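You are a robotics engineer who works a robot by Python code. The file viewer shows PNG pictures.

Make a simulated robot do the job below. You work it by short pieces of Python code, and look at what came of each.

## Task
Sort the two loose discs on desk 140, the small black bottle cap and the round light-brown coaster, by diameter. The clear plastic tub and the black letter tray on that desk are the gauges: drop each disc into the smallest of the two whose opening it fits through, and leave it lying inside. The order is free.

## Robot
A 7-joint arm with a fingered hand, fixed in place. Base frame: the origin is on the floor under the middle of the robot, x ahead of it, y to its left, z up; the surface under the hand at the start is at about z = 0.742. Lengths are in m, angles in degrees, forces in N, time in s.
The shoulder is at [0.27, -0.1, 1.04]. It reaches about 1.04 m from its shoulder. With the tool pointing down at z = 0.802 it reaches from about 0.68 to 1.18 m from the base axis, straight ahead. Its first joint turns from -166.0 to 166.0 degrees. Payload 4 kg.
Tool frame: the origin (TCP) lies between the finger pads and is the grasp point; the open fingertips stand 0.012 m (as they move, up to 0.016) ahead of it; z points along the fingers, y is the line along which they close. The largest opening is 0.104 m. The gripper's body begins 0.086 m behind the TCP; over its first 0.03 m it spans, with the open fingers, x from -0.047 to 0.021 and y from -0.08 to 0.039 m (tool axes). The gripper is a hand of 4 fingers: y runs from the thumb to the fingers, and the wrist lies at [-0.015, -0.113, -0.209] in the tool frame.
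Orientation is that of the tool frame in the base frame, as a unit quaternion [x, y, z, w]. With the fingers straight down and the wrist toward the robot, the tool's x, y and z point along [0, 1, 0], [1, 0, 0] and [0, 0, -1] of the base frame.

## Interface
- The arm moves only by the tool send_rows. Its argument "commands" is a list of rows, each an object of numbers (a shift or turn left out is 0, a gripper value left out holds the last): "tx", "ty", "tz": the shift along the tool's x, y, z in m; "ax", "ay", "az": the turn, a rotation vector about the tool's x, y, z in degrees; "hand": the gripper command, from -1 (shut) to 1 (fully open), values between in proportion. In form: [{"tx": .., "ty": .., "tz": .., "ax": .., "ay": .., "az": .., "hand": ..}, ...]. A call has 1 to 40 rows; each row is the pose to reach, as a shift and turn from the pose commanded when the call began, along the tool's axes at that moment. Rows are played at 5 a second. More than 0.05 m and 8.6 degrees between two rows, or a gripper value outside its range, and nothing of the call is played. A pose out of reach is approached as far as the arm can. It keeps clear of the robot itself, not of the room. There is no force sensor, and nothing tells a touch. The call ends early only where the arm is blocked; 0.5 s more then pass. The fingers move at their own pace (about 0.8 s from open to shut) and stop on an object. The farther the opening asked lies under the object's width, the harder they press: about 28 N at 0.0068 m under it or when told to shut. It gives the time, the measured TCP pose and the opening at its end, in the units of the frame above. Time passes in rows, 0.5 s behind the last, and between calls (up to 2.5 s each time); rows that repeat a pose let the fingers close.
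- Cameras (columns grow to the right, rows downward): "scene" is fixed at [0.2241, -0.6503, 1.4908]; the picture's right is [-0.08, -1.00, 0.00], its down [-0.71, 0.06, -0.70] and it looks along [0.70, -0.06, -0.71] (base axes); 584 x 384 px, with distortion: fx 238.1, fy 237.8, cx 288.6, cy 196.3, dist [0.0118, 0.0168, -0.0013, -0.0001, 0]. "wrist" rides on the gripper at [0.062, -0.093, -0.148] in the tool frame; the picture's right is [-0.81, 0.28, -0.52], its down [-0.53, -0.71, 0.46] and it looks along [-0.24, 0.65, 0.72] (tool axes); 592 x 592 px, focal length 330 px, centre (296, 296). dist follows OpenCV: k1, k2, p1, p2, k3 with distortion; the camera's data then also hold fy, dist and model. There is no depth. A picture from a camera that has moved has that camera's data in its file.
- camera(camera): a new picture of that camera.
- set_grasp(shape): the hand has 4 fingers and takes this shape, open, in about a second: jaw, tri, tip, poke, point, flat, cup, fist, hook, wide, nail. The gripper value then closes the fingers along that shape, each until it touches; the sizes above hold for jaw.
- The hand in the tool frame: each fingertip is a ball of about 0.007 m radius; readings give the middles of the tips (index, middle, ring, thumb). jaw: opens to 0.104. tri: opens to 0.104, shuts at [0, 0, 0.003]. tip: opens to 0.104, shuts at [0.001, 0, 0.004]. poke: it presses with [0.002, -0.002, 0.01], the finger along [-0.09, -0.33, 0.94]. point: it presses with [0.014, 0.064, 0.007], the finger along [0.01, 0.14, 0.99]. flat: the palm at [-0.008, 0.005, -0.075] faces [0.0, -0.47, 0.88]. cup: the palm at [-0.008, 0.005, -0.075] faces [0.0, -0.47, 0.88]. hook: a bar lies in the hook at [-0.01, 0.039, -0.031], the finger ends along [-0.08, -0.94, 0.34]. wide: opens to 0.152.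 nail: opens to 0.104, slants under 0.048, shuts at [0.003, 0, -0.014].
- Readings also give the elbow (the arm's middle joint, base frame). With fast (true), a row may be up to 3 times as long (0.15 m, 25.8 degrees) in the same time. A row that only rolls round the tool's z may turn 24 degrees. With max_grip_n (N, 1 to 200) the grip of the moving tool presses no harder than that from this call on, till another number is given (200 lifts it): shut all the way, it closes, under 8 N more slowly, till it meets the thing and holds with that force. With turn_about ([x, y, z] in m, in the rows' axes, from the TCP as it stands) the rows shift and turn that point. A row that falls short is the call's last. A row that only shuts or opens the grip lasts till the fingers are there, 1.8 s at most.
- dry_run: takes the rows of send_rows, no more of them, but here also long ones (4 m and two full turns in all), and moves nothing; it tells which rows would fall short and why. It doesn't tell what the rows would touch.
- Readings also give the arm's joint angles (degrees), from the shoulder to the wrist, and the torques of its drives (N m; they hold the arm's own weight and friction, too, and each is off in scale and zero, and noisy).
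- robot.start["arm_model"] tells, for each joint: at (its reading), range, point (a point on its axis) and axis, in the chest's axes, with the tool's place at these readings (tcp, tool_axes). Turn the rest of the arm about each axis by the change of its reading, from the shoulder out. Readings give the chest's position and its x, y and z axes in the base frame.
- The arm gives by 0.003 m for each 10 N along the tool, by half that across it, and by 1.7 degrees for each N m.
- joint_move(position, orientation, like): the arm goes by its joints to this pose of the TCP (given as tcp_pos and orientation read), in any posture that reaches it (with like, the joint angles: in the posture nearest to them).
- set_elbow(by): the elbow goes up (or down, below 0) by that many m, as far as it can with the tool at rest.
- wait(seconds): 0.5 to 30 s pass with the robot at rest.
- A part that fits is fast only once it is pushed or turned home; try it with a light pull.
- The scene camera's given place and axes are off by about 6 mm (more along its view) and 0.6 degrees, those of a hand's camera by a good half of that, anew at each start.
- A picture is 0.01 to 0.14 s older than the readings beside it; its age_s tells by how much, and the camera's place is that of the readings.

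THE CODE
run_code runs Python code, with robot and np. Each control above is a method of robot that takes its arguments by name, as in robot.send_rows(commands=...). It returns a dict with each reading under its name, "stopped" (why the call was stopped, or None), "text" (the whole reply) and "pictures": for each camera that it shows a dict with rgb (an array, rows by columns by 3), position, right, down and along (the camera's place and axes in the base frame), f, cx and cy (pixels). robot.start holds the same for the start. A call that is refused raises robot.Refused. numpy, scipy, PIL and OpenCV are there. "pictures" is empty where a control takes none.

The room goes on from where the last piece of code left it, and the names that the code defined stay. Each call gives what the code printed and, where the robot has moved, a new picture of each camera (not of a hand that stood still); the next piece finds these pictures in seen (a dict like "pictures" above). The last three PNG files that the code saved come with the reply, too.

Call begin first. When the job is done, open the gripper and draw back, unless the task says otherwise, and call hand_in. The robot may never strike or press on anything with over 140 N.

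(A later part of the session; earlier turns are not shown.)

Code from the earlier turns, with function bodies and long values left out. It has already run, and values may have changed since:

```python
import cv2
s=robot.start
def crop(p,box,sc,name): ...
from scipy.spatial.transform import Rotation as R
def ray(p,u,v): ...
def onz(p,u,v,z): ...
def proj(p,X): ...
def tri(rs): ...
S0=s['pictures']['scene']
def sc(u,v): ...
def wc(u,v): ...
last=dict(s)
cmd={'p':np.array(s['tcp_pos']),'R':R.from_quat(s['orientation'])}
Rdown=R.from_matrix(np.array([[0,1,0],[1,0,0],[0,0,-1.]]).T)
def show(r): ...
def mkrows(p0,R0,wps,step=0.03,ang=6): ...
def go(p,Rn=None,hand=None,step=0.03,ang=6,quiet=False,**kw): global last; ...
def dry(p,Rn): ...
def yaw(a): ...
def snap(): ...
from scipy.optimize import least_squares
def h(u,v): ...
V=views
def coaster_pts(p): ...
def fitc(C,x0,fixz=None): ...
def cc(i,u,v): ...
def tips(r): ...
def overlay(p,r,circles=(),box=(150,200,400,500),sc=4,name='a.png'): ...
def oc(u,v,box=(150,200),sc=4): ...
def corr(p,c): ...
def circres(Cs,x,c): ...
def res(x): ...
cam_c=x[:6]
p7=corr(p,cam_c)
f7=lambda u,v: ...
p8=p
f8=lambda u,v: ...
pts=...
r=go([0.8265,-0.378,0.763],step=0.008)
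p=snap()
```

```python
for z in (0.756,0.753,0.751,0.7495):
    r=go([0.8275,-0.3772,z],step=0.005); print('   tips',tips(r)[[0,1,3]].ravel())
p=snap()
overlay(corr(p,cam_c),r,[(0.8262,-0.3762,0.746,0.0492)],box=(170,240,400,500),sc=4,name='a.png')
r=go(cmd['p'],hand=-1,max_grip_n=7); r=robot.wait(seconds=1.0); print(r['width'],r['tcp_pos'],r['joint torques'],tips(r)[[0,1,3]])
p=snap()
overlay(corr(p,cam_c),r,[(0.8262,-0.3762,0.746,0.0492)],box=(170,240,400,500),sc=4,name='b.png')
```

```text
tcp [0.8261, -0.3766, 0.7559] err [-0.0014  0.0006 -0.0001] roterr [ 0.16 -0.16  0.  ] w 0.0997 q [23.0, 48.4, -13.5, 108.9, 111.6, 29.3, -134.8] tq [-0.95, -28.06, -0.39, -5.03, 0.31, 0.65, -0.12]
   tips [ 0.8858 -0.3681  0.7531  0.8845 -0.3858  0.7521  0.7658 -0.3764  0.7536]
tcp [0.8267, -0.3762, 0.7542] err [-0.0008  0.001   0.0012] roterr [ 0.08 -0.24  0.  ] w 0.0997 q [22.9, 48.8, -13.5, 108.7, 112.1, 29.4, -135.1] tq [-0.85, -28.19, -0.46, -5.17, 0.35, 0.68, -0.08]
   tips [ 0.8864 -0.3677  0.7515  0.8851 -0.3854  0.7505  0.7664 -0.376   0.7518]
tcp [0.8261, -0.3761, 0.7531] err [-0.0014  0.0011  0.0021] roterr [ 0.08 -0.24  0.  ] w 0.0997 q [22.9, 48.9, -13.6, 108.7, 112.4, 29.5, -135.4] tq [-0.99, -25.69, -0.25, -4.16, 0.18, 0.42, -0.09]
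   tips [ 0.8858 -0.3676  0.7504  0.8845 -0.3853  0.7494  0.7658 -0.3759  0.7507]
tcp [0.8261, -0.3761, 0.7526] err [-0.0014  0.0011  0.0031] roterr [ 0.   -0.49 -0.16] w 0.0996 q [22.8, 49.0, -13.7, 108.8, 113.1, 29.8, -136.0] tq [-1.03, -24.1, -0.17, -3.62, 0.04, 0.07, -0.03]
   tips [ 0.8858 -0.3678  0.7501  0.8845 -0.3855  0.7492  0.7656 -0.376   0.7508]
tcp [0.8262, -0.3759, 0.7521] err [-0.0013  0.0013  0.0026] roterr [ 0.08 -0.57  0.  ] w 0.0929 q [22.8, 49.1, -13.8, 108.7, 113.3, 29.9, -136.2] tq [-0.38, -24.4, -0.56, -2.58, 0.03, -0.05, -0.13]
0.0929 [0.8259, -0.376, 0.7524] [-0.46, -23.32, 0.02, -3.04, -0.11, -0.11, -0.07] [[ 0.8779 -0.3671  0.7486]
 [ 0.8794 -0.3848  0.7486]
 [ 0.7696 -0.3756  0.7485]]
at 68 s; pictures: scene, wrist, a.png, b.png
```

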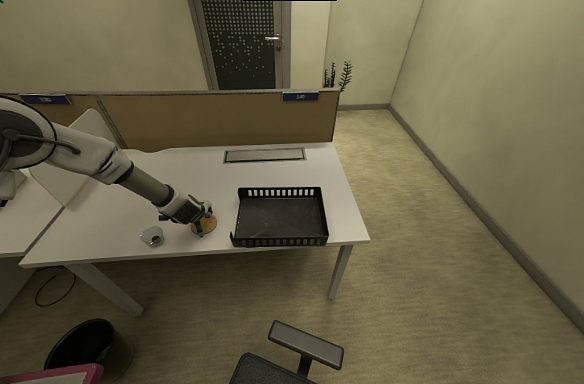

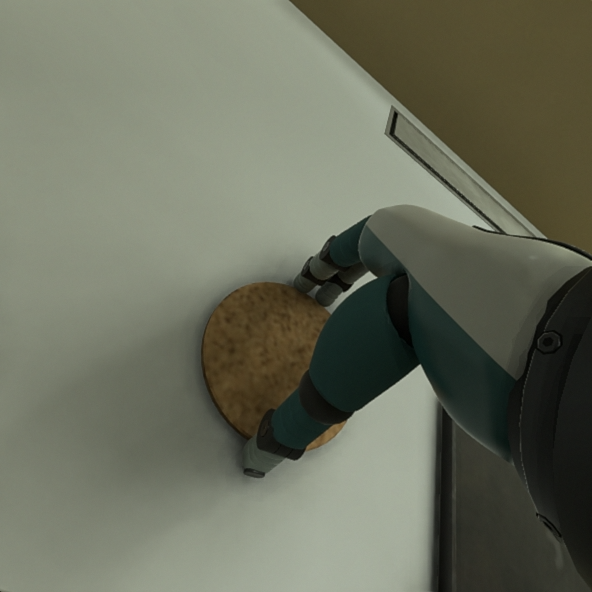

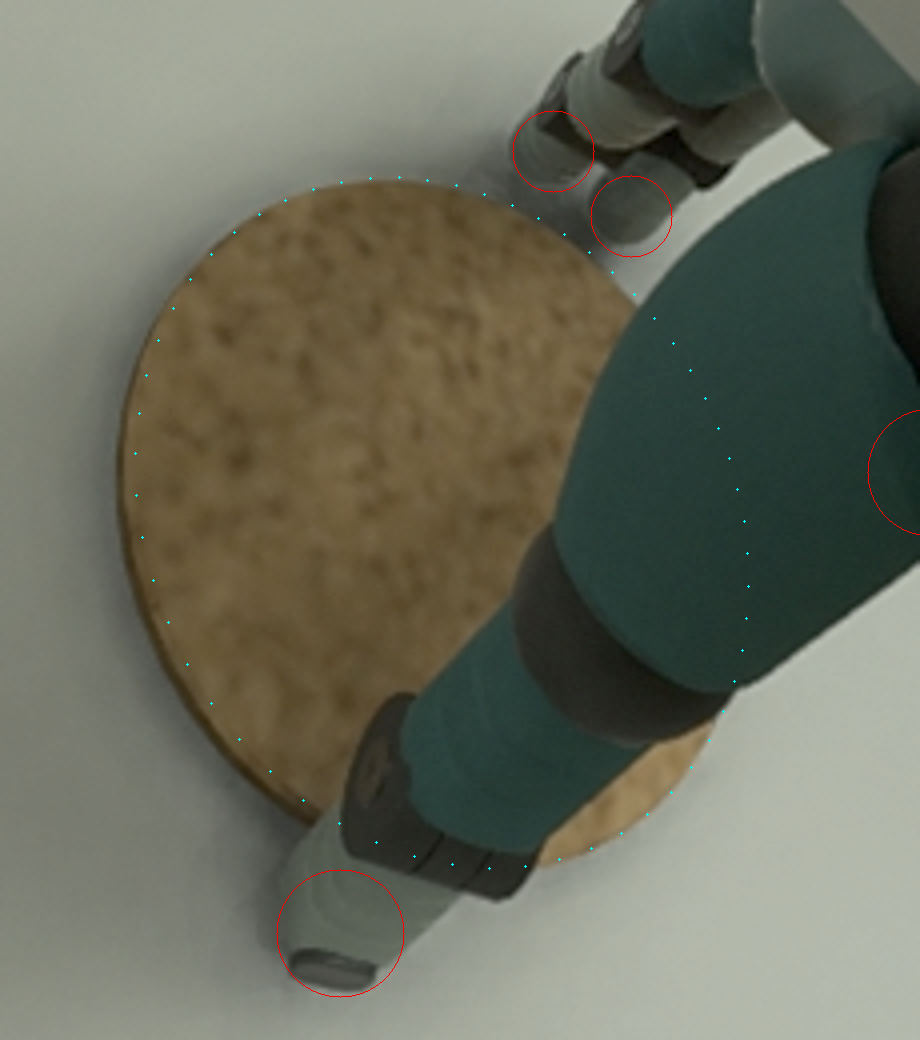

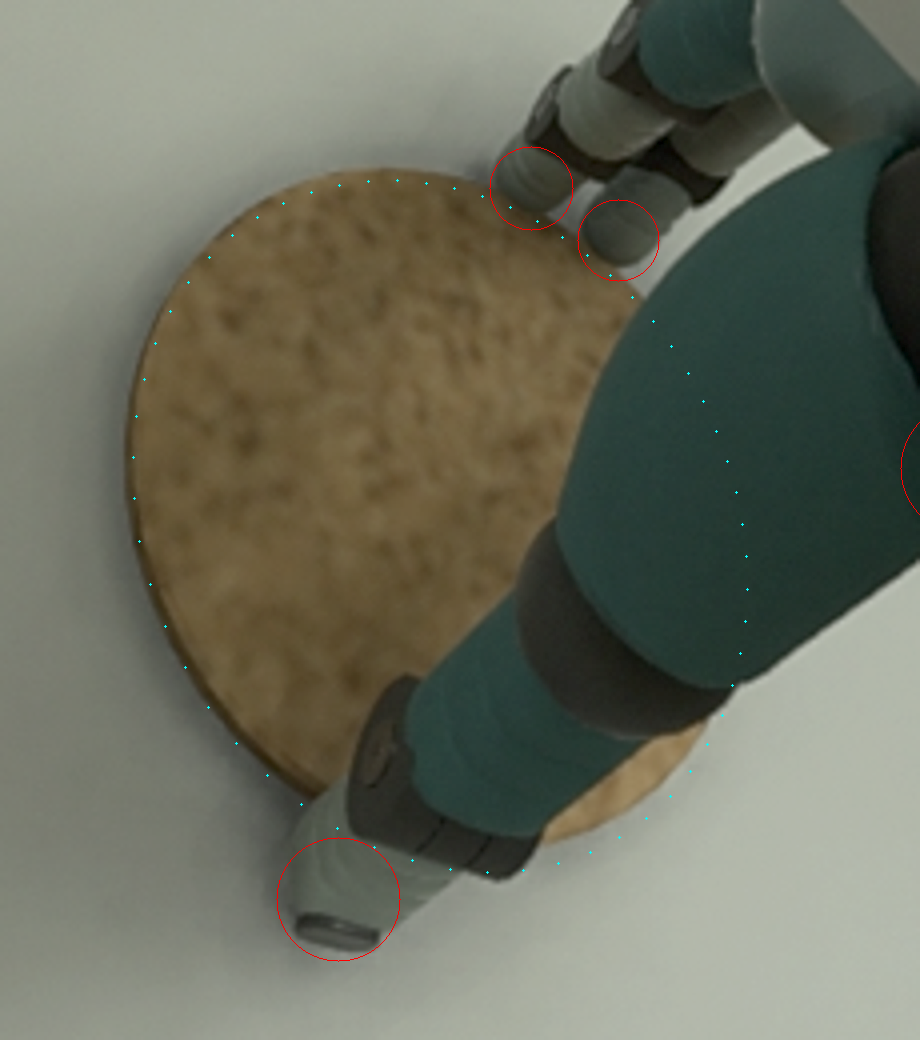

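```python
r=go([0.8275,-0.3772,0.765],step=0.003); r=robot.wait(seconds=1.0); print(r['width'],r['fingertips'])
p=snap()
overlay(corr(p,cam_c),r,[(0.8275,-0.3762,0.746,0.0492)],box=(170,240,400,500),sc=4,name='a.png')
crop(robot.camera(camera='scene')['pictures']['scene'],(150,180,270,260),8,'b.png')
```

```text
tcp [0.8269, -0.3758, 0.7677] err [-0.0006  0.0014  0.0027] roterr [ 0.08 -0.08  0.  ] w 0.0776 q [23.7, 47.2, -12.5, 109.0, 109.9, 28.3, -133.4] tq [-0.45, -27.16, 0.05, -5.19, 0.27, 0.51, -0.06]
0.0422 [[0.0081, 0.0274, 0.0047], [-0.0092, 0.0203, 0.0037], [-0.0251, -0.0074, -0.0552], [0.0007, -0.0349, 0.0028]]
at 71 s; pictures: scene, wrist, a.png, b.png
```

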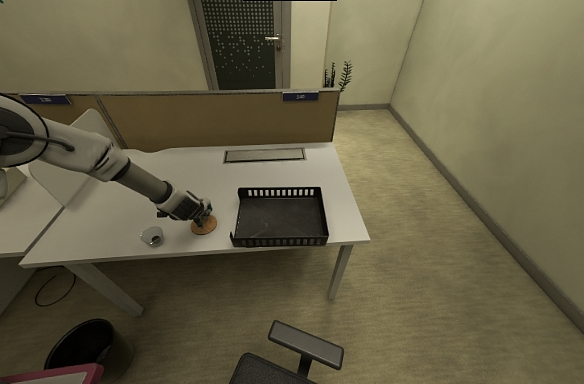

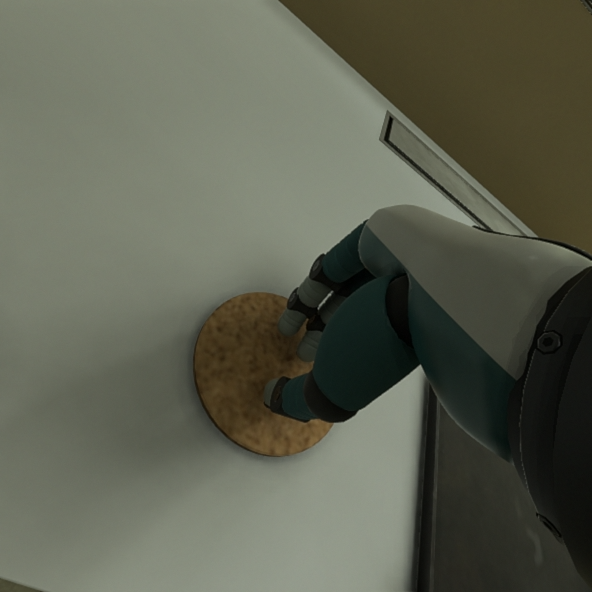

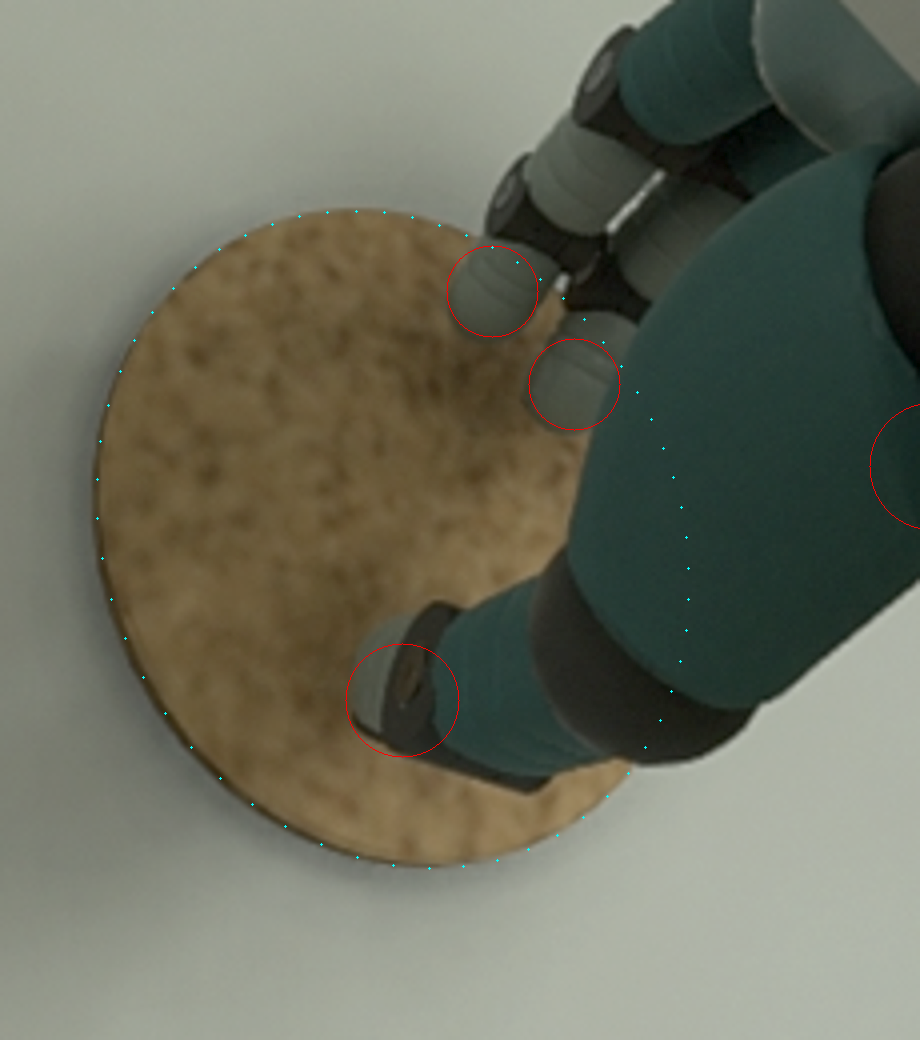

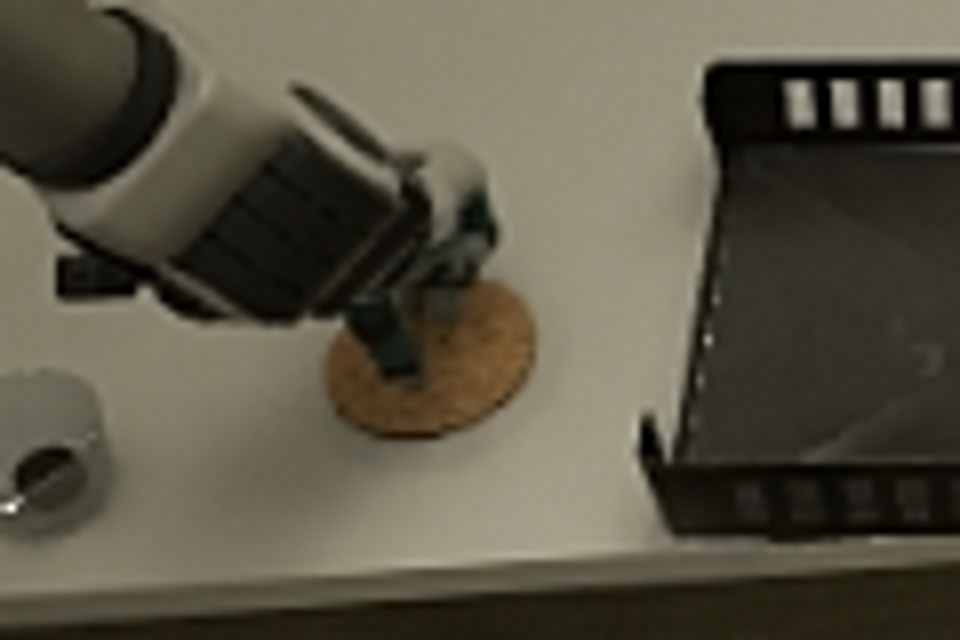

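```python
go([0.8275,-0.3772,0.775],hand=1,max_grip_n=200); robot.wait(seconds=0.8)
for z in (0.757,0.751,0.747):
    r=go([0.828,-0.3772,z],step=0.005); print('   tips',tips(r)[[0,1,3]].ravel())
r=go(cmd['p'],hand=-1,max_grip_n=3); r=robot.wait(seconds=1.0); print(r['width'],r['tcp_pos'],r['joint torques'],tips(r)[[0,1,3]].ravel())
p=snap()
overlay(corr(p,cam_c),r,[(0.8275,-0.3762,0.746,0.0492)],box=(170,240,400,500),sc=3,name='a.png')
for z in (0.751,0.754,0.757,0.761):
    r=go([0.828,-0.3772,z],step=0.004); print('   tips',np.array(r['fingertips'])[[0,1,3]].ravel())
    if r['width']<0.085: break
p=snap()
overlay(corr(p,cam_c),r,[(0.8275,-0.3762,0.746,0.0492)],box=(170,240,400,500),sc=3,name='b.png')
```

```text
tcp [0.8272, -0.3768, 0.7771] err [-0.0003  0.0004  0.0021] roterr [ 0.08 -0.24  0.  ] w 0.0915 q [23.8, 46.0, -12.4, 109.2, 108.0, 27.9, -131.7] tq [-0.64, -27.12, 0.22, -5.41, 0.21, 0.48, -0.1]
tcp [0.8265, -0.3754, 0.7594] err [-0.0015  0.0018  0.0024] roterr [ 0.08 -0.08  0.  ] w 0.0956 q [23.4, 48.2, -12.9, 108.7, 111.2, 28.8, -134.5] tq [-0.87, -28.13, -0.59, -4.76, 0.3, 0.63, -0.08]
   tips [ 0.8853 -0.3662  0.7565  0.8863 -0.3843  0.7557  0.7676 -0.375   0.7562]
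tcp [0.8262, -0.3774, 0.7546] err [-0.0018 -0.0002  0.0036] roterr [ 0.08 -0.41 -0.16] w 0.0956 q [23.3, 48.9, -13.1, 108.6, 112.3, 29.2, -135.6] tq [-0.89, -26.56, -0.42, -4.38, 0.28, 0.58, -0.1]
   tips [ 0.885  -0.3684  0.752   0.886  -0.3865  0.7512  0.7673 -0.3768  0.7511]
tcp [0.8267, -0.3777, 0.7517] err [-0.0013 -0.0005  0.0047] roterr [ 0.   -0.81 -0.16] w 0.0954 q [23.1, 49.2, -13.4, 108.8, 113.9, 30.0, -137.0] tq [-0.9, -22.03, -0.23, -3.04, -0.07, -0.18, -0.02]
   tips [ 0.8856 -0.3687  0.7495  0.8865 -0.3868  0.7487  0.7679 -0.3771  0.7478]
tcp [0.8291, -0.3776, 0.7513] err [ 0.0011 -0.0004  0.0043] roterr [ 0.   -0.81 -0.16] w 0.0909 q [23.1, 49.3, -13.4, 108.6, 113.7, 29.9, -136.8] tq [-0.39, -21.4, -0.85, -1.11, -0.28, -0.58, -0.17]
0.089 [0.8288, -0.3777, 0.7514] [-0.19, -21.83, -0.62, -1.48, -0.14, -0.54, -0.16] [ 0.8827 -0.369   0.7486  0.8834 -0.3862  0.7492  0.7739 -0.3771  0.7481]
tcp [0.8266, -0.3761, 0.7533] err [-0.0014  0.0011  0.0023] roterr [ 0.24 -0.41  0.  ] w 0.0885 q [23.2, 49.0, -13.3, 108.7, 112.7, 29.6, -135.9] tq [0.07, -26.34, -0.36, -4.01, 0.05, 0.11, -0.05]
   tips [ 0.0089  0.0538  0.0036 -0.008   0.0549  0.0029 -0.0001 -0.0542  0.002 ]
tcp [0.8263, -0.3767, 0.7566] err [-0.0017  0.0005  0.0026] roterr [ 0.08 -0.24 -0.16] w 0.0897 q [23.3, 48.6, -13.2, 108.7, 111.7, 29.2, -135.0] tq [-0.01, -25.66, 0.18, -4.28, 0.09, 0.19, -0.05]
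   tips [ 0.0096  0.0517  0.0032 -0.0092  0.0525  0.0032 -0.0006 -0.053   0.0036]
tcp [0.8258, -0.3764, 0.7579] err [-0.0022  0.0008  0.0009] roterr [ 0.08 -0.08 -0.16] w 0.0825 q [23.3, 48.2, -13.2, 108.8, 111.2, 29.0, -134.5] tq [-0.72, -26.49, -0.4, -4.79, 0.31, 0.51, -0.11]
   tips [ 0.0078  0.048   0.003  -0.0095  0.0489  0.004  -0.0003 -0.047   0.0035]
at 80 s; pictures: scene, wrist, a.png, b.png
```

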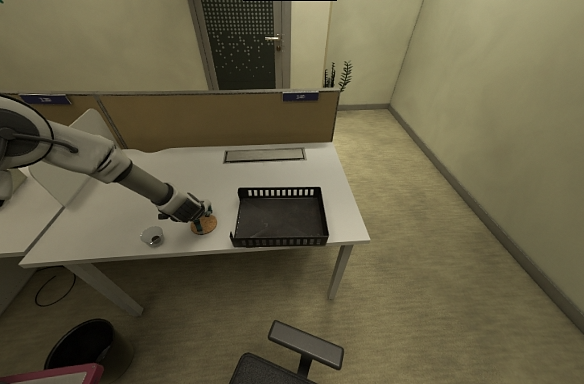

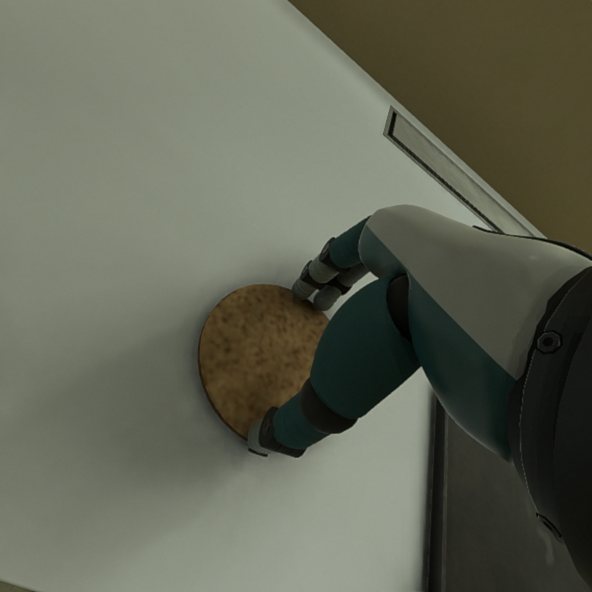

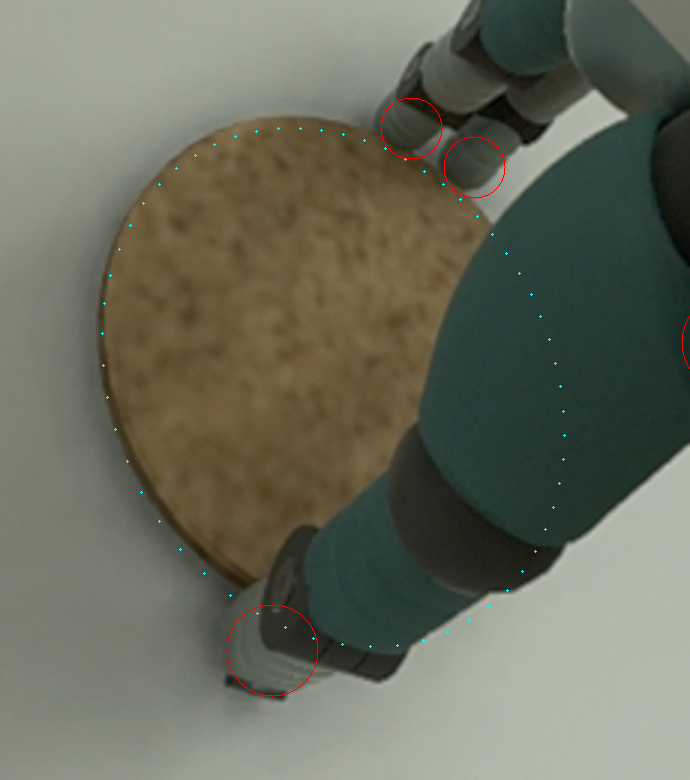

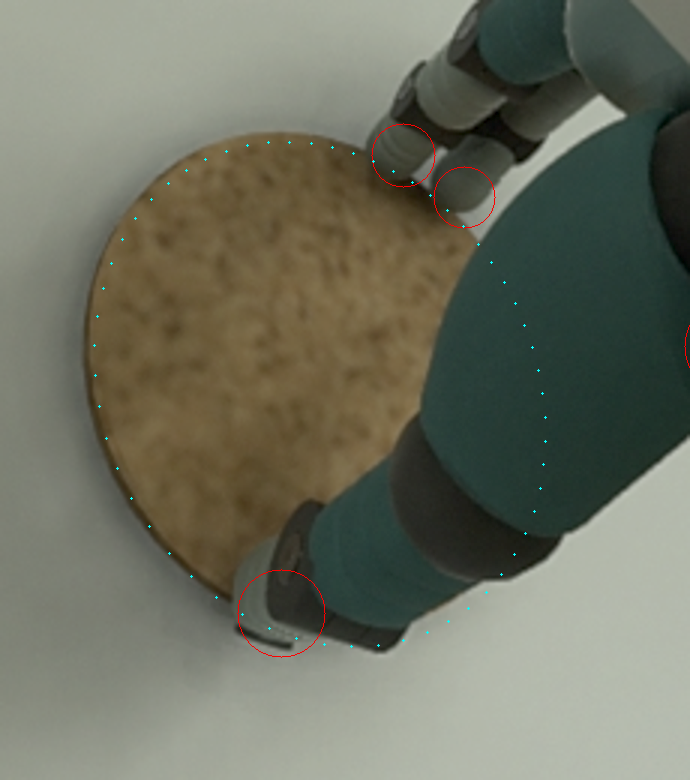

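```python
go([0.828,-0.3772,0.775],step=0.01); go([0.828,-0.3772,0.80],hand=1,max_grip_n=200)
am=s['arm_model']; ch=np.array(s['chest position']); cax=np.array(s['chest axes']).T
def fk(q):
    T=np.eye(4);pts=[];axs=[]
    for i in range(7):
        a=np.array(am['axis'][i]);pt=np.array(am['point'][i])
        pts.append(T[:3,:3]@pt+T[:3,3]);axs.append(T[:3,:3]@a)
        Ri=R.from_rotvec(a/np.linalg.norm(a)*np.radians(q[i]-am['at'][i])).as_matrix()
        Ti=np.eye(4);Ti[:3,:3]=Ri;Ti[:3,3]=pt-Ri@pt
        T=T@Ti
    tcp=T[:3,:3]@np.array(am['tcp'])+T[:3,3]
    Rt=T[:3,:3]@np.array(am['tool_axes']).T
    return ch+cax@tcp,R.from_matrix(cax@Rt),ch+np.array(pts)@cax.T
a_,b_,c_=fk(last['joint angles']);print(a_,last['tcp_pos'],b_.as_quat(),c_[3],last['elbow'])
rng=np.array(am['range'])
def ik(p,Rn,q0,w=0.0002):
    def f(q):
        a,b,_=fk(q)
        return np.r_[a-p,0.3*(b*Rn.inv()).as_rotvec(),w*np.radians(q-q0)]
    r=least_squares(f,np.clip(q0,rng[:,0]+1,rng[:,1]-1),bounds=(rng[:,0],rng[:,1]))
    return r.x,np.linalg.norm(r.fun[:6])
def ori(head,a): return R.from_euler('z',head,degrees=True)*R.from_euler('y',-a,degrees=True)*Rdown
print(ori(0,70).as_matrix())
for z in (0.62,0.7): print('armrest',z,onz(S0,274,321,z),onz(S0,343,349,z),onz(S0,340,371,z),onz(S0,268,340,z))
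print('seat',onz(S0,245,353,0.48),onz(S0,310,378,0.48))
print('pink',onz(S0,100,366,0.7),onz(S0,100,366,0.9),'bin',onz(S0,85,345,0.33))
for head in (0,-25):
  for a in (60,75):
    Rn=ori(head,a);q=np.array(last['joint angles'],float)
    # follow a path
    for t in np.linspace(0,1,8)[1:]:
        q,e=ik(np.array([0.828,-0.377,0.80])*(1-t)+t*np.array([0.69,-0.377,0.745]),ori(head*t,a*t),q)
    print(head,a,q.round(0),round(e,4),'elbow',fk(q)[2][3],'wrist',fk(q)[2][5])
    print(dry([0.69,-0.377,0.745],Rn))
```

```text
tcp [0.8252, -0.3772, 0.7757] err [-0.0028  0.      0.0007] roterr [ 0.08 -0.24 -0.16] w 0.0689 q [23.5, 46.2, -13.0, 109.2, 108.2, 28.3, -131.6] tq [-0.44, -26.6, 0.24, -5.57, 0.27, 0.56, -0.05]
tcp [0.8255, -0.3779, 0.8012] err [-0.0025 -0.0007  0.0012] roterr [ 0.08 -0.24 -0.16] w 0.0982 q [24.2, 43.1, -11.9, 109.6, 103.1, 26.7, -127.0] tq [-0.3, -26.16, 0.2, -5.9, 0.21, 0.59, -0.04]
[ 0.8245 -0.3747  0.8039] [0.8255, -0.3779, 0.8012] [0.7075 0.7067 0.0017 0.0015] [ 0.5566 -0.2376  1.323 ] [0.5601, -0.2382, 1.3198]
[[ 0.      0.342   0.9397]
 [ 1.      0.      0.    ]
 [ 0.      0.9397 -0.342 ]]
armrest 0.62 [ 0.4916 -0.6226  0.62  ] [ 0.3941 -0.8349  0.62  ] [ 0.3407 -0.8124  0.62  ] [ 0.4373 -0.6014  0.62  ]
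armrest 0.7 [ 0.467  -0.6252  0.7   ] [ 0.3785 -0.818   0.7   ] [ 0.33   -0.7975  0.7   ] [ 0.4177 -0.6059  0.7   ]
seat [ 0.4379 -0.5105  0.48  ] [ 0.3487 -0.733   0.48  ]
pink [ 0.4005 -0.1563  0.7   ] [ 0.3559 -0.2812  0.9   ] bin [0.5636 0.1703 0.33  ]
0 60 [  37.   73.  -20.  123.  135.  115. -172.] 0.0432 elbow [ 0.5954 -0.3583  1.1312] wrist [ 0.4736 -0.412   0.7773]
would fall short: row 7, 8 (row 7: joint 6, 7 at its end (1 is at the shoulder); short by 0.005 m and 2.0 degrees; another posture of the arm reaches the last pose)
fingertips at the last pose, as now bent (base frame): [[0.719, -0.369, 0.792], [0.721, -0.386, 0.795], [0.637, -0.402, 0.767], [0.661, -0.377, 0.694]]
0 75 [  49.   76.   -9.  112.  125.  115. -172.] 0.0887 elbow [ 0.5394 -0.4231  1.1028] wrist [ 0.4887 -0.447   0.7289]
would fall short: row 8, 9, 10 (row 8: joint 6, 7 at its end (1 is at the shoulder); short by 0.013 m and 6.0 degrees; another posture of the arm reaches the last pose)
fingertips at the last pose, as now bent (base frame): [[0.707, -0.369, 0.798], [0.708, -0.386, 0.802], [0.634, -0.402, 0.753], [0.675, -0.377, 0.689]]
-25 60 [  33.   71.  -12.  132.  164.  115. -172.] 0.0503 elbow [ 0.6118 -0.3319  1.1418] wrist [ 0.4815 -0.3246  0.7869]
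would fall short: row 7, 8, 9 (row 7: joint 5, 7 at its end (1 is at the shoulder); short by 0.007 m and 3.0 degrees; another posture of the arm reaches the last pose)
fingertips at the last pose, as now bent (base frame): [[0.72, -0.383, 0.792], [0.715, -0.399, 0.795], [0.632, -0.378, 0.767], [0.664, -0.365, 0.694]]
-25 75 [  36.   72.   -9.  126.  164.  115. -172.] 0.1097 elbow [ 0.6025 -0.3472  1.1363] wrist [ 0.5105 -0.3428  0.7696]
would fall short: row 7, 8, 9, 10 (row 7: joint 5, 7 at its end (1 is at the shoulder); short by 0.007 m and 4.0 degrees; another posture of the arm reaches the last pose)
fingertips at the last pose, as now bent (base frame): [[0.708, -0.377, 0.798], [0.702, -0.393, 0.802], [0.628, -0.376, 0.753], [0.677, -0.371, 0.689]]
at 82 s; pictures: scene, wrist
```

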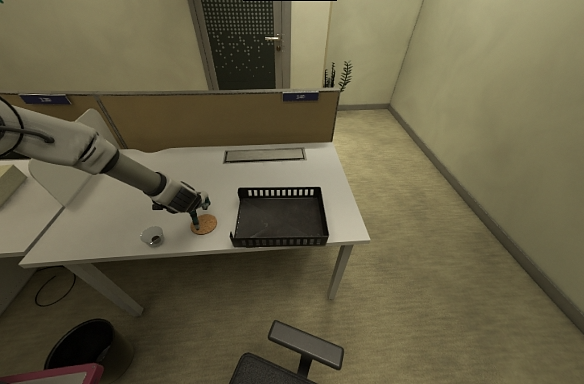

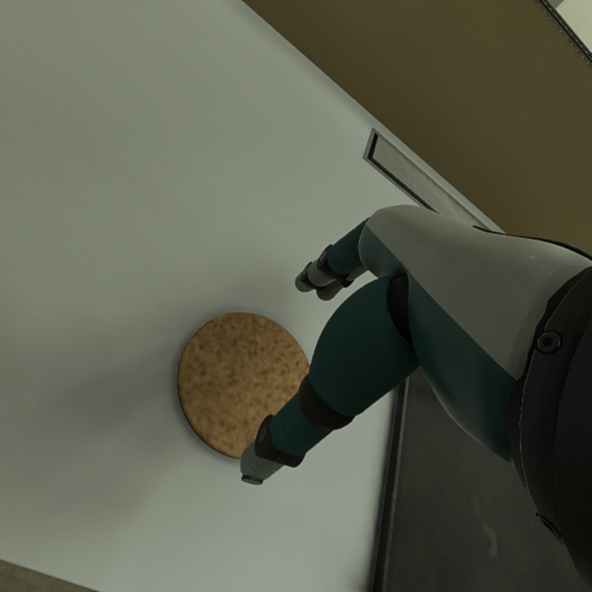

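```python
def orit(head,a): return R.from_euler('z',head,degrees=True)*R.from_euler('y',-a,degrees=True)*R.from_euler('z',180,degrees=True)*Rdown
print(orit(0,80).as_matrix())
q0=np.array(last['joint angles'],float);q0[6]+=180
for head in (0,-15):
  for a,P in ((80,[0.66,-0.377,0.86]),(85,[0.64,-0.377,0.745]),(85,[0.692,-0.377,0.745]),(85,[0.70,-0.377,0.88]),(50,[0.79,-0.66,0.88]),(50,[0.79,-0.66,0.80])):
    q,e=ik(np.array(P),orit(head,a),q0)
    print(head,a,P,q.round(0),round(e,4),'elbow',fk(q)[2][3],'wrist',fk(q)[2][5])
# desk edge
for i,pts in ((1,[(0,710),(200,806),(470,934)]),(2,[(0,1068),(330,1183)]),(3,[(0,1081),(295,1183)])):
    print(i,[onz(corr(V[i],cam_c),*h(*a),0.742)[:2] for a in pts])
print([onz(corr(p8,cam_c),*a,0.742)[:2] for a in [(0,564),(82,591)]])
crop(V[1],(150,400,330,520),6,'a.png')
print('tray near post top',tri([ray(corr(V[1],cam_c),*h(672,972)),ray(corr(V[2],cam_c),*h(607,1166)),ray(S0,*sc(555,390))]))
print('tray corner inner',tri([ray(corr(V[2],cam_c),*h(1021,957)),ray(S0,*sc(990,190))]))
for n,uv in dict(a=(557,392),b=(1043,381),c=(1002,137),d=(594,142)).items(): print(n,onz(S0,*sc(*uv),0.805))
crop(S0,(0,300,200,384),5,'b.png')
```

```text
[[ 0.     -0.1736  0.9848]
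 [-1.      0.      0.    ]
 [-0.     -0.9848 -0.1736]]
0 80 [0.66, -0.377, 0.86] [ 31.  34. -23. 143. 119.  51.  16.] 0.0 elbow [ 0.4915 -0.253   1.3697] wrist [ 0.4736 -0.362   1.0081]
0 85 [0.64, -0.377, 0.745] [ 36.  58. -21. 140. 130.  72.  -1.] 0.0 elbow [ 0.569  -0.3347  1.2312] wrist [ 0.4414 -0.362   0.8763]
0 85 [0.692, -0.377, 0.745] [ 30.  57. -20. 135. 134.  67.   5.] 0.0 elbow [ 0.5888 -0.3013  1.2371] wrist [ 0.4934 -0.362   0.8763]
0 85 [0.7, -0.377, 0.88] [ 30.  34. -21. 140. 122.  53.  17.] 0.0 elbow [ 0.4957 -0.2446  1.3707] wrist [ 0.5014 -0.362   1.0113]
0 50 [0.79, -0.66, 0.88] [ 28.  60. -46.  71.  57.  64.  98.] 0.0 elbow [ 0.5923 -0.3058  1.2266] wrist [ 0.7027 -0.645   1.1015]
0 50 [0.79, -0.66, 0.8] [ 29.  66. -43.  71.  61.  58.  94.] 0.0 elbow [ 0.6039 -0.3193  1.1862] wrist [ 0.7027 -0.645   1.0215]
-15 80 [0.66, -0.377, 0.86] [-18.  82. -79. 147. 133.  96.  64.] 0.0021 elbow [ 0.6813 -0.0045  1.0943] wrist [ 0.4853 -0.3162  1.0084]
-15 85 [0.64, -0.377, 0.745] [ 25.  61. -23. 144. 150.  77.   9.] 0.0 elbow [ 0.6135 -0.2784  1.2166] wrist [ 0.452  -0.3111  0.8763]
-15 85 [0.692, -0.377, 0.745] [ 19.  59. -23. 139. 153.  70.  14.] 0.0 elbow [ 0.6262 -0.2389  1.2268] wrist [ 0.504  -0.3111  0.8763]
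-15 85 [0.7, -0.377, 0.88] [ 16.  35. -28. 145. 143.  52.  20.] 0.0 elbow [ 0.5239 -0.1907  1.3695] wrist [ 0.512  -0.3111  1.0113]
-15 50 [0.79, -0.66, 0.88] [ 24.  60. -49.  74.  59.  60. 112.] 0.0 elbow [ 0.6035 -0.2836  1.2301] wrist [ 0.7096 -0.623   1.1015]
-15 50 [0.79, -0.66, 0.8] [ 26.  66. -46.  75.  63.  54. 108.] 0.0 elbow [ 0.6153 -0.298   1.1902] wrist [ 0.7096 -0.623   1.0215]
1 [array([ 0.7088, -0.2358]), array([ 0.7085, -0.3119]), array([ 0.7087, -0.4355])]
2 [array([ 0.7104, -0.3188]), array([ 0.7104, -0.4308])]
3 [array([ 0.7091, -0.203 ]), array([ 0.7089, -0.2946])]
[array([ 0.7099, -0.3093]), array([ 0.7099, -0.3416])]
tray near post top (array([ 0.7248, -0.4957,  0.802 ]), [np.float64(0.010585871484939835), np.float64(0.01735234731780457), np.float64(0.011355934853662411)])
tray corner inner (array([ 0.9333, -0.8339,  0.7515]), [np.float64(0.0018953631689807712), np.float64(0.0018953631689807107)])
a [ 0.7113 -0.4906  0.805 ]
b [ 0.6932 -0.826   0.805 ]
c [ 0.9403 -0.8404  0.805 ]
d [ 0.9619 -0.4993  0.805 ]
at 82 s; pictures: a.png, b.png
```

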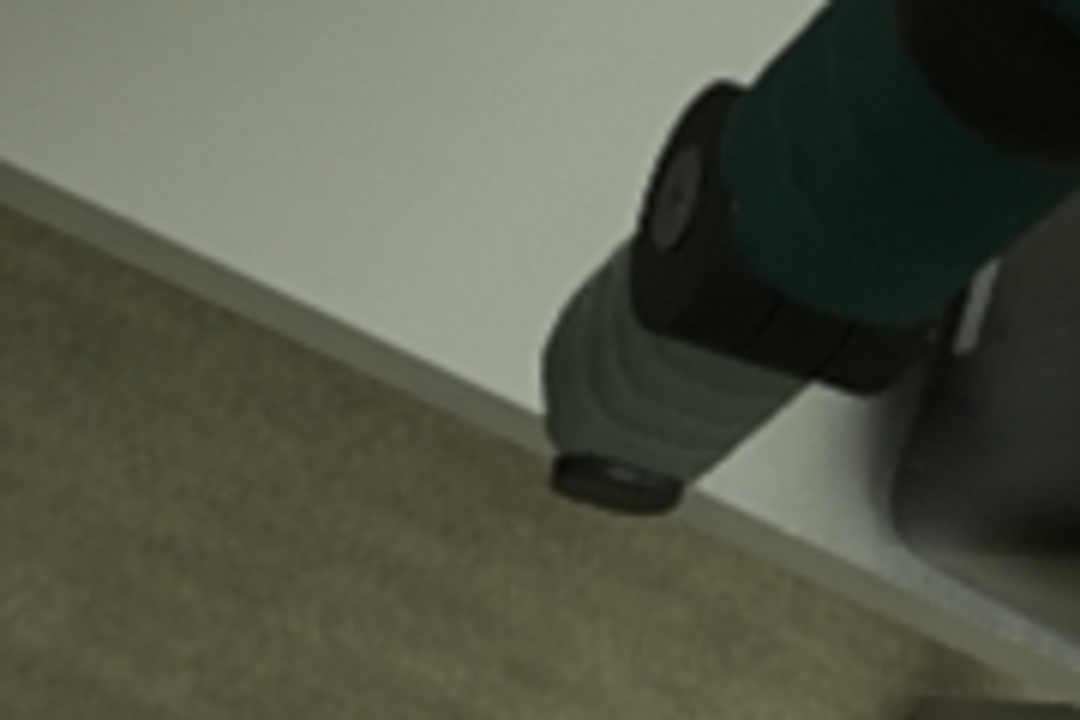

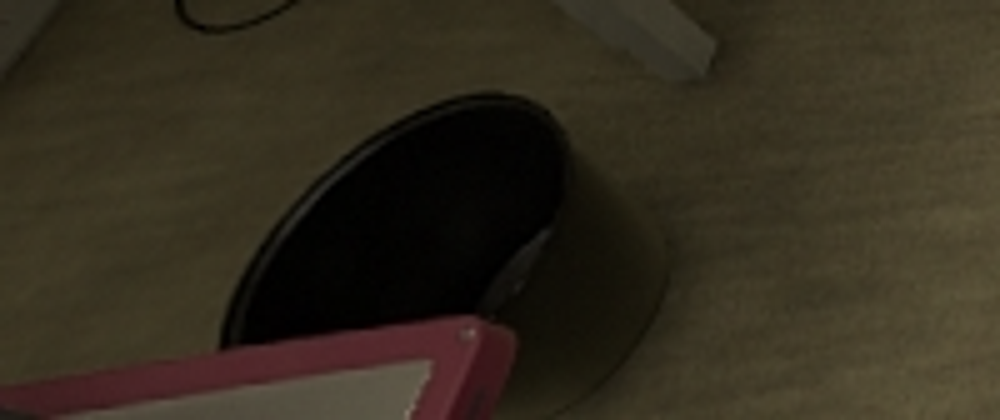

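```python
r=robot.wait(seconds=0.5);print(r['width'])
go([0.830,-0.3772,0.76],step=0.01)
r=go([0.830,-0.3772,0.7525],step=0.004);print(tips(r)[[0,1,3]].ravel())
r=go([0.77,-0.3772,0.7525],step=0.004);print(tips(r)[[0,1,3]].ravel())
p=snap()
overlay(corr(p,cam_c),r,[(r['tcp_pos'][0]+0.0047,-0.3762,0.746,0.0492)],box=(150,240,400,540),sc=3,name='a.png')
```

```text
0.0982
tcp [0.8281, -0.3773, 0.7618] err [-0.0019 -0.0001  0.0018] roterr [ 0.08 -0.24 -0.16] w 0.0982 q [23.5, 48.0, -12.7, 108.5, 110.5, 28.5, -133.8] tq [-0.4, -27.71, -0.18, -5.08, 0.37, 0.64, -0.12]
tcp [0.8283, -0.3772, 0.7543] err [-0.0017  0.      0.0018] roterr [ 0.08 -0.24  0.  ] w 0.0982 q [23.3, 48.9, -12.9, 108.3, 111.7, 29.0, -134.9] tq [-0.17, -27.95, -0.31, -5.2, 0.39, 0.65, -0.09]
[ 0.8844 -0.3681  0.7519  0.8869 -0.3865  0.7511  0.7699 -0.3775  0.7524]
tcp [0.7682, -0.3761, 0.7552] err [-0.0018  0.0011  0.0027] roterr [ 0.08 -0.24 -0.16] w 0.0982 q [24.2, 46.3, -15.9, 117.3, 117.4, 34.3, -144.5] tq [-0.56, -26.19, -0.42, -3.81, 0.33, 0.68, -0.07]
[ 0.8243 -0.3672  0.7528  0.8268 -0.3856  0.752   0.7098 -0.3762  0.7533]
at 88 s; pictures: scene, wrist, a.png
```

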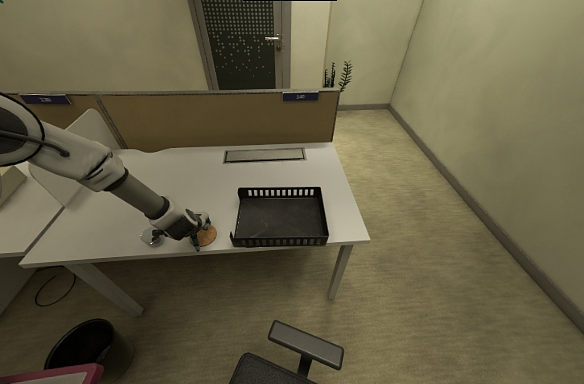

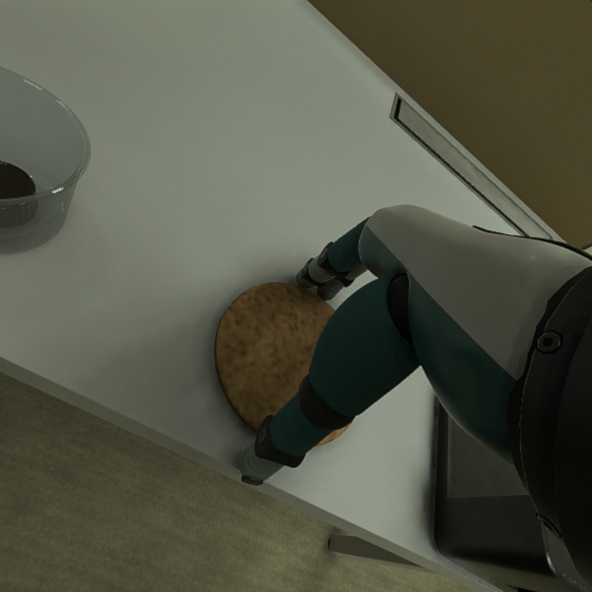

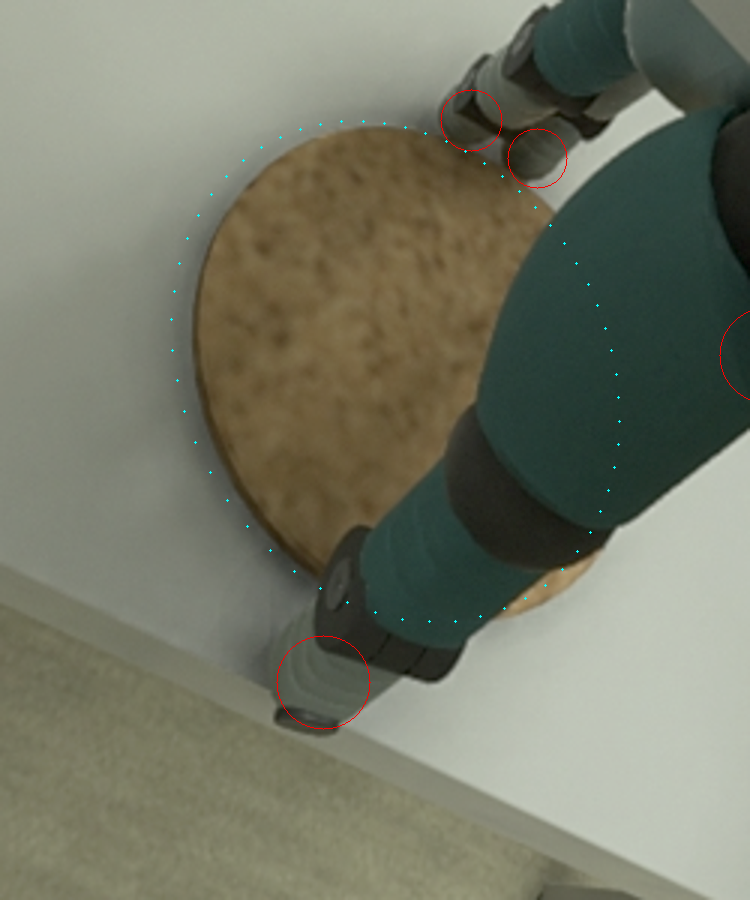

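```python
def fit_coaster(p,x0,z=0.746,rad=0.049):
    q=corr(p,cam_c)
    im=cv2.resize(p['rgb'].astype(float),None,fx=4,fy=4,interpolation=cv2.INTER_CUBIC)
    m=((im[...,0]>im[...,2]*1.55)&(im[...,0]>im[...,1]*1.15)&(im[...,0]>45)).astype(np.uint8)
    m=cv2.morphologyEx(m,cv2.MORPH_CLOSE,np.ones((9,9),np.uint8))
    cs,_=cv2.findContours(m,cv2.RETR_EXTERNAL,cv2.CHAIN_APPROX_NONE)
    pts=np.concatenate([c[:,0] for c in cs if cv2.contourArea(c)>800])[::8]
    P=np.array([onz(q,u,v,z) for u,v in (pts+.5)/4-.5])[:,:2]
    best=(0,None)
    for dx in np.arange(-0.02,0.02,0.001):
        for dy in np.arange(-0.02,0.02,0.001):
            c=np.array(x0)+[dx,dy];n=(abs(np.linalg.norm(P-c,axis=1)-rad)<0.001).sum()
            if n>best[0]:best=(n,c)
    c=best[1];I=abs(np.linalg.norm(P-c,axis=1)-rad)<0.0015
    c=least_squares(lambda c:np.linalg.norm(P[I]-c,axis=1)-rad,c).x
    return c,best[0]
c,n=fit_coaster(p,[0.773,-0.376]);print(c,n)
go([0.77,-0.380,0.751],step=0.004)
r=go([0.74,-0.380,0.751],step=0.003)
p=snap();c,n=fit_coaster(p,[0.745,-0.38]);print(c,n)
overlay(corr(p,cam_c),r,[(c[0],c[1],0.746,0.0492)],box=(150,240,400,540),sc=3,name='a.png')
```

```text
[ 0.7743 -0.3804] 126
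tcp [0.7692, -0.3791, 0.7533] err [-0.0008  0.0009  0.0023] roterr [ 0.08 -0.24  0.  ] w 0.0982 q [24.5, 46.5, -15.9, 117.1, 117.0, 34.4, -144.3] tq [-1.29, -25.17, -0.6, -3.77, 0.26, 0.56, -0.07]
tcp [0.738, -0.3786, 0.7525] err [-0.002   0.0014  0.0015] roterr [ 0.08 -0.41 -0.16] w 0.1026 q [25.0, 45.6, -17.8, 121.3, 118.9, 37.7, -148.5] tq [-0.6, -23.46, -0.86, -2.29, 0.07, 0.23, -0.08]
[ 0.744  -0.3834] 134
at 93 s; pictures: scene, wrist, a.png
```

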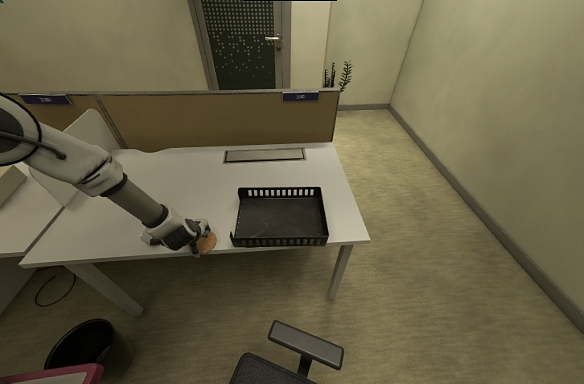

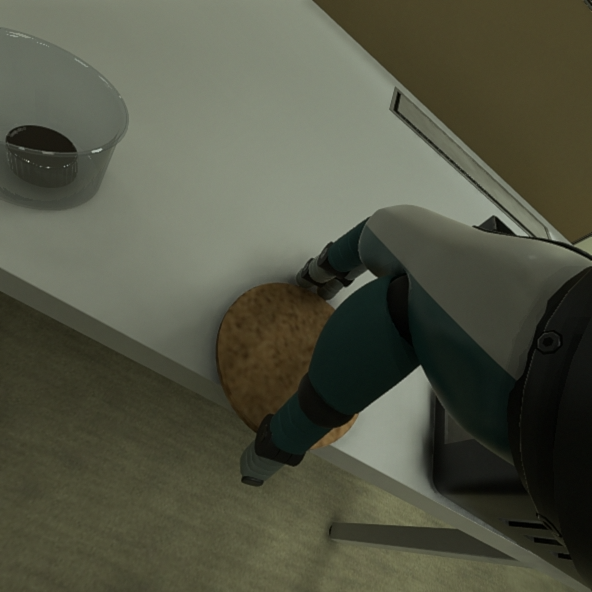

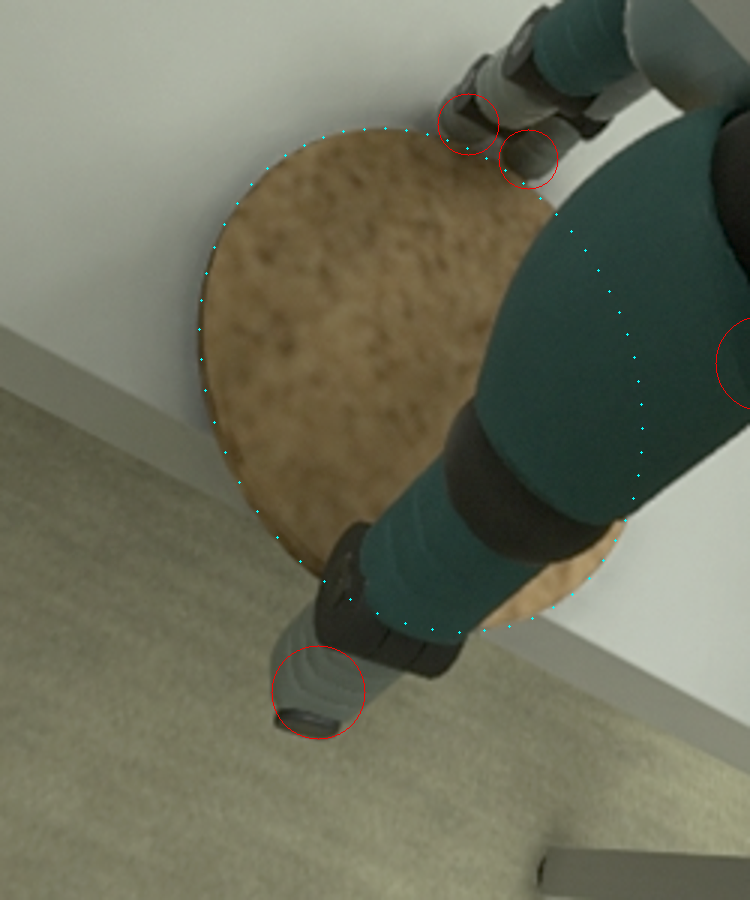

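```python
print('edge',[onz(corr(p,cam_c),*oc(*a,(150,240),3),0.742) for a in [(0,323),(200,428),(545,618),(748,724)]])
r=go([0.722,-0.381,0.7515],step=0.002)
p=snap();c,n=fit_coaster(p,[0.727,-0.384]);print(c,n)
go([0.724,-0.381,0.755],step=0.002)
go([0.724,-0.381,0.79],step=0.007)
r=go([0.72,-0.41,0.84],step=0.02)
p=snap();c,n=fit_coaster(p,c);print(c,n)
overlay(corr(p,cam_c),r,[(c[0],c[1],0.746,0.0492)],box=(50,240,400,540),sc=3,name='a.png')
```

```text
edge [array([ 0.7088, -0.3119,  0.742 ]), array([ 0.7093, -0.3473,  0.742 ]), array([ 0.7089, -0.42  ,  0.742 ]), array([ 0.7096, -0.4706,  0.742 ])]
tcp [0.7202, -0.3802, 0.754] err [-0.0018  0.0008  0.0025] roterr [ 0.16 -0.32 -0.16] w 0.1022 q [26.3, 45.0, -17.9, 123.4, 119.3, 38.8, -150.8] tq [-0.04, -23.09, -0.61, -2.08, 0.09, 0.31, -0.11]
[ 0.7245 -0.3843] 122
tcp [0.7216, -0.3798, 0.7577] err [-0.0024  0.0012  0.0027] roterr [ 0.   -0.16  0.  ] w 0.1031 q [26.2, 44.5, -17.8, 123.2, 118.4, 38.1, -149.8] tq [-0.65, -24.55, -0.5, -3.16, 0.22, 0.58, -0.04]
tcp [0.7215, -0.3801, 0.7911] err [-0.0025  0.0009  0.0011] roterr [ 0.08 -0.08  0.  ] w 0.1031 q [26.2, 39.8, -17.9, 124.0, 113.0, 35.8, -144.8] tq [-0.22, -23.93, 0.01, -3.61, 0.23, 0.58, -0.03]
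tcp [0.7187, -0.4089, 0.8412] err [-0.0013  0.0011  0.0012] roterr [ 0.   -0.16  0.  ] w 0.1031 q [28.8, 34.4, -18.7, 121.2, 98.3, 34.5, -132.0] tq [-0.02, -22.86, -0.5, -5.27, 0.24, 0.62, -0.02]
[ 0.724 -0.385] 188
at 98 s; pictures: scene, wrist, a.png
```

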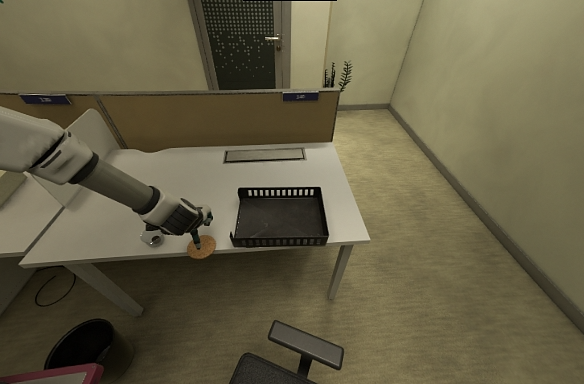

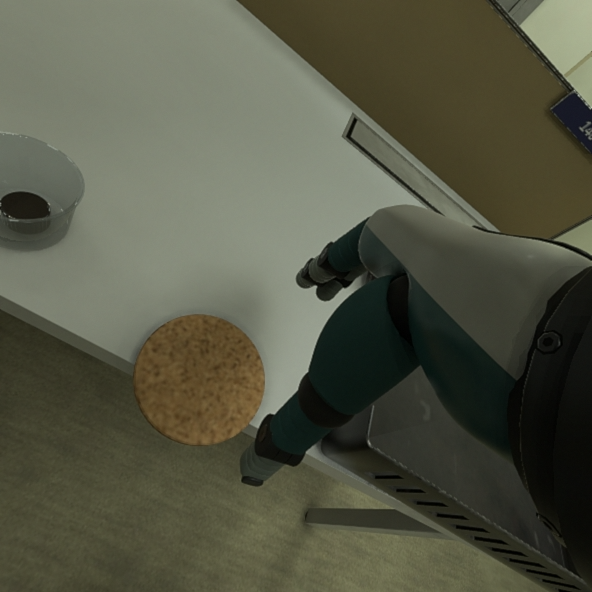

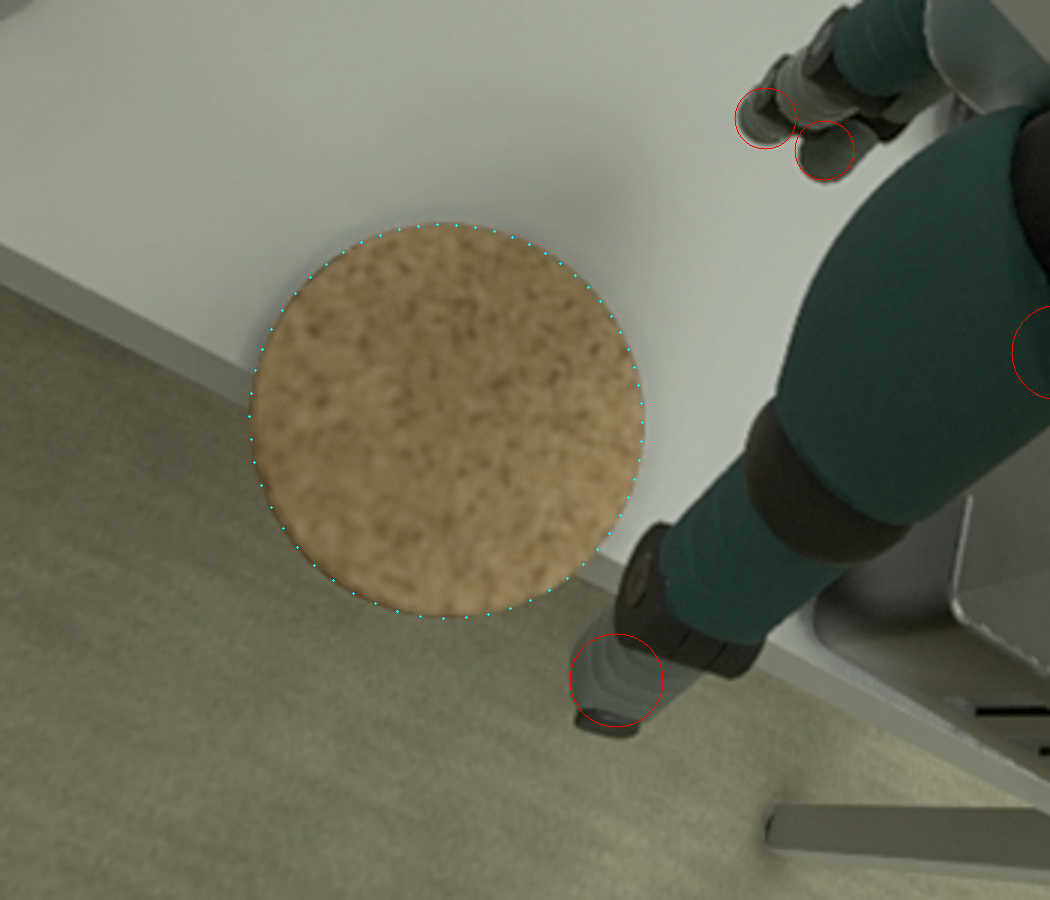

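```python
r=go([0.72,-0.385,0.90])
q=np.array(r['joint angles'],float)
ax=Rdown.apply(np.array(am['tool_axes'])@np.array(am['axis'][6]));print(ax)
p0,R0=cmd['p'].copy(),cmd['R']
wps=[]
for t in np.linspace(0,1,25)[1:]:
    Ri=R.from_rotvec(ax*np.pi*t)*R0
    pi=p0+np.array([-0.02,0,0.03])*t
    wps.append((pi,Ri,None))
print(Ri.as_matrix())
q2=q.copy();q2[6]+=90;print(np.degrees((fk(q2)[1]*wps[11][1].inv()).magnitude()))
rows=mkrows(p0,R0,wps,0.04,8)
print(len(rows),robot.dry_run(commands=rows)['text'])
```

```text
tcp [0.7187, -0.3835, 0.9009] err [-0.0013  0.0015  0.0009] roterr [ 0.   -0.16  0.  ] w 0.1031 q [25.5, 25.6, -19.4, 123.4, 88.5, 31.6, -120.1] tq [-0.88, -20.23, 0.24, -6.19, 0.31, 0.38, -0.05]
[ 0.6018 -0.     -0.7986]
[[ 0.     -0.2757  0.9612]
 [-1.     -0.      0.    ]
 [ 0.     -0.9612 -0.2757]]
0.3640511128624831
24 every row is in reach
fingertips at the last pose, as now bent (base frame): [[0.685, -0.394, 0.875], [0.686, -0.377, 0.873], [0.647, -0.36, 0.953], [0.716, -0.385, 0.987]]
at 99 s; pictures: scene, wrist
```

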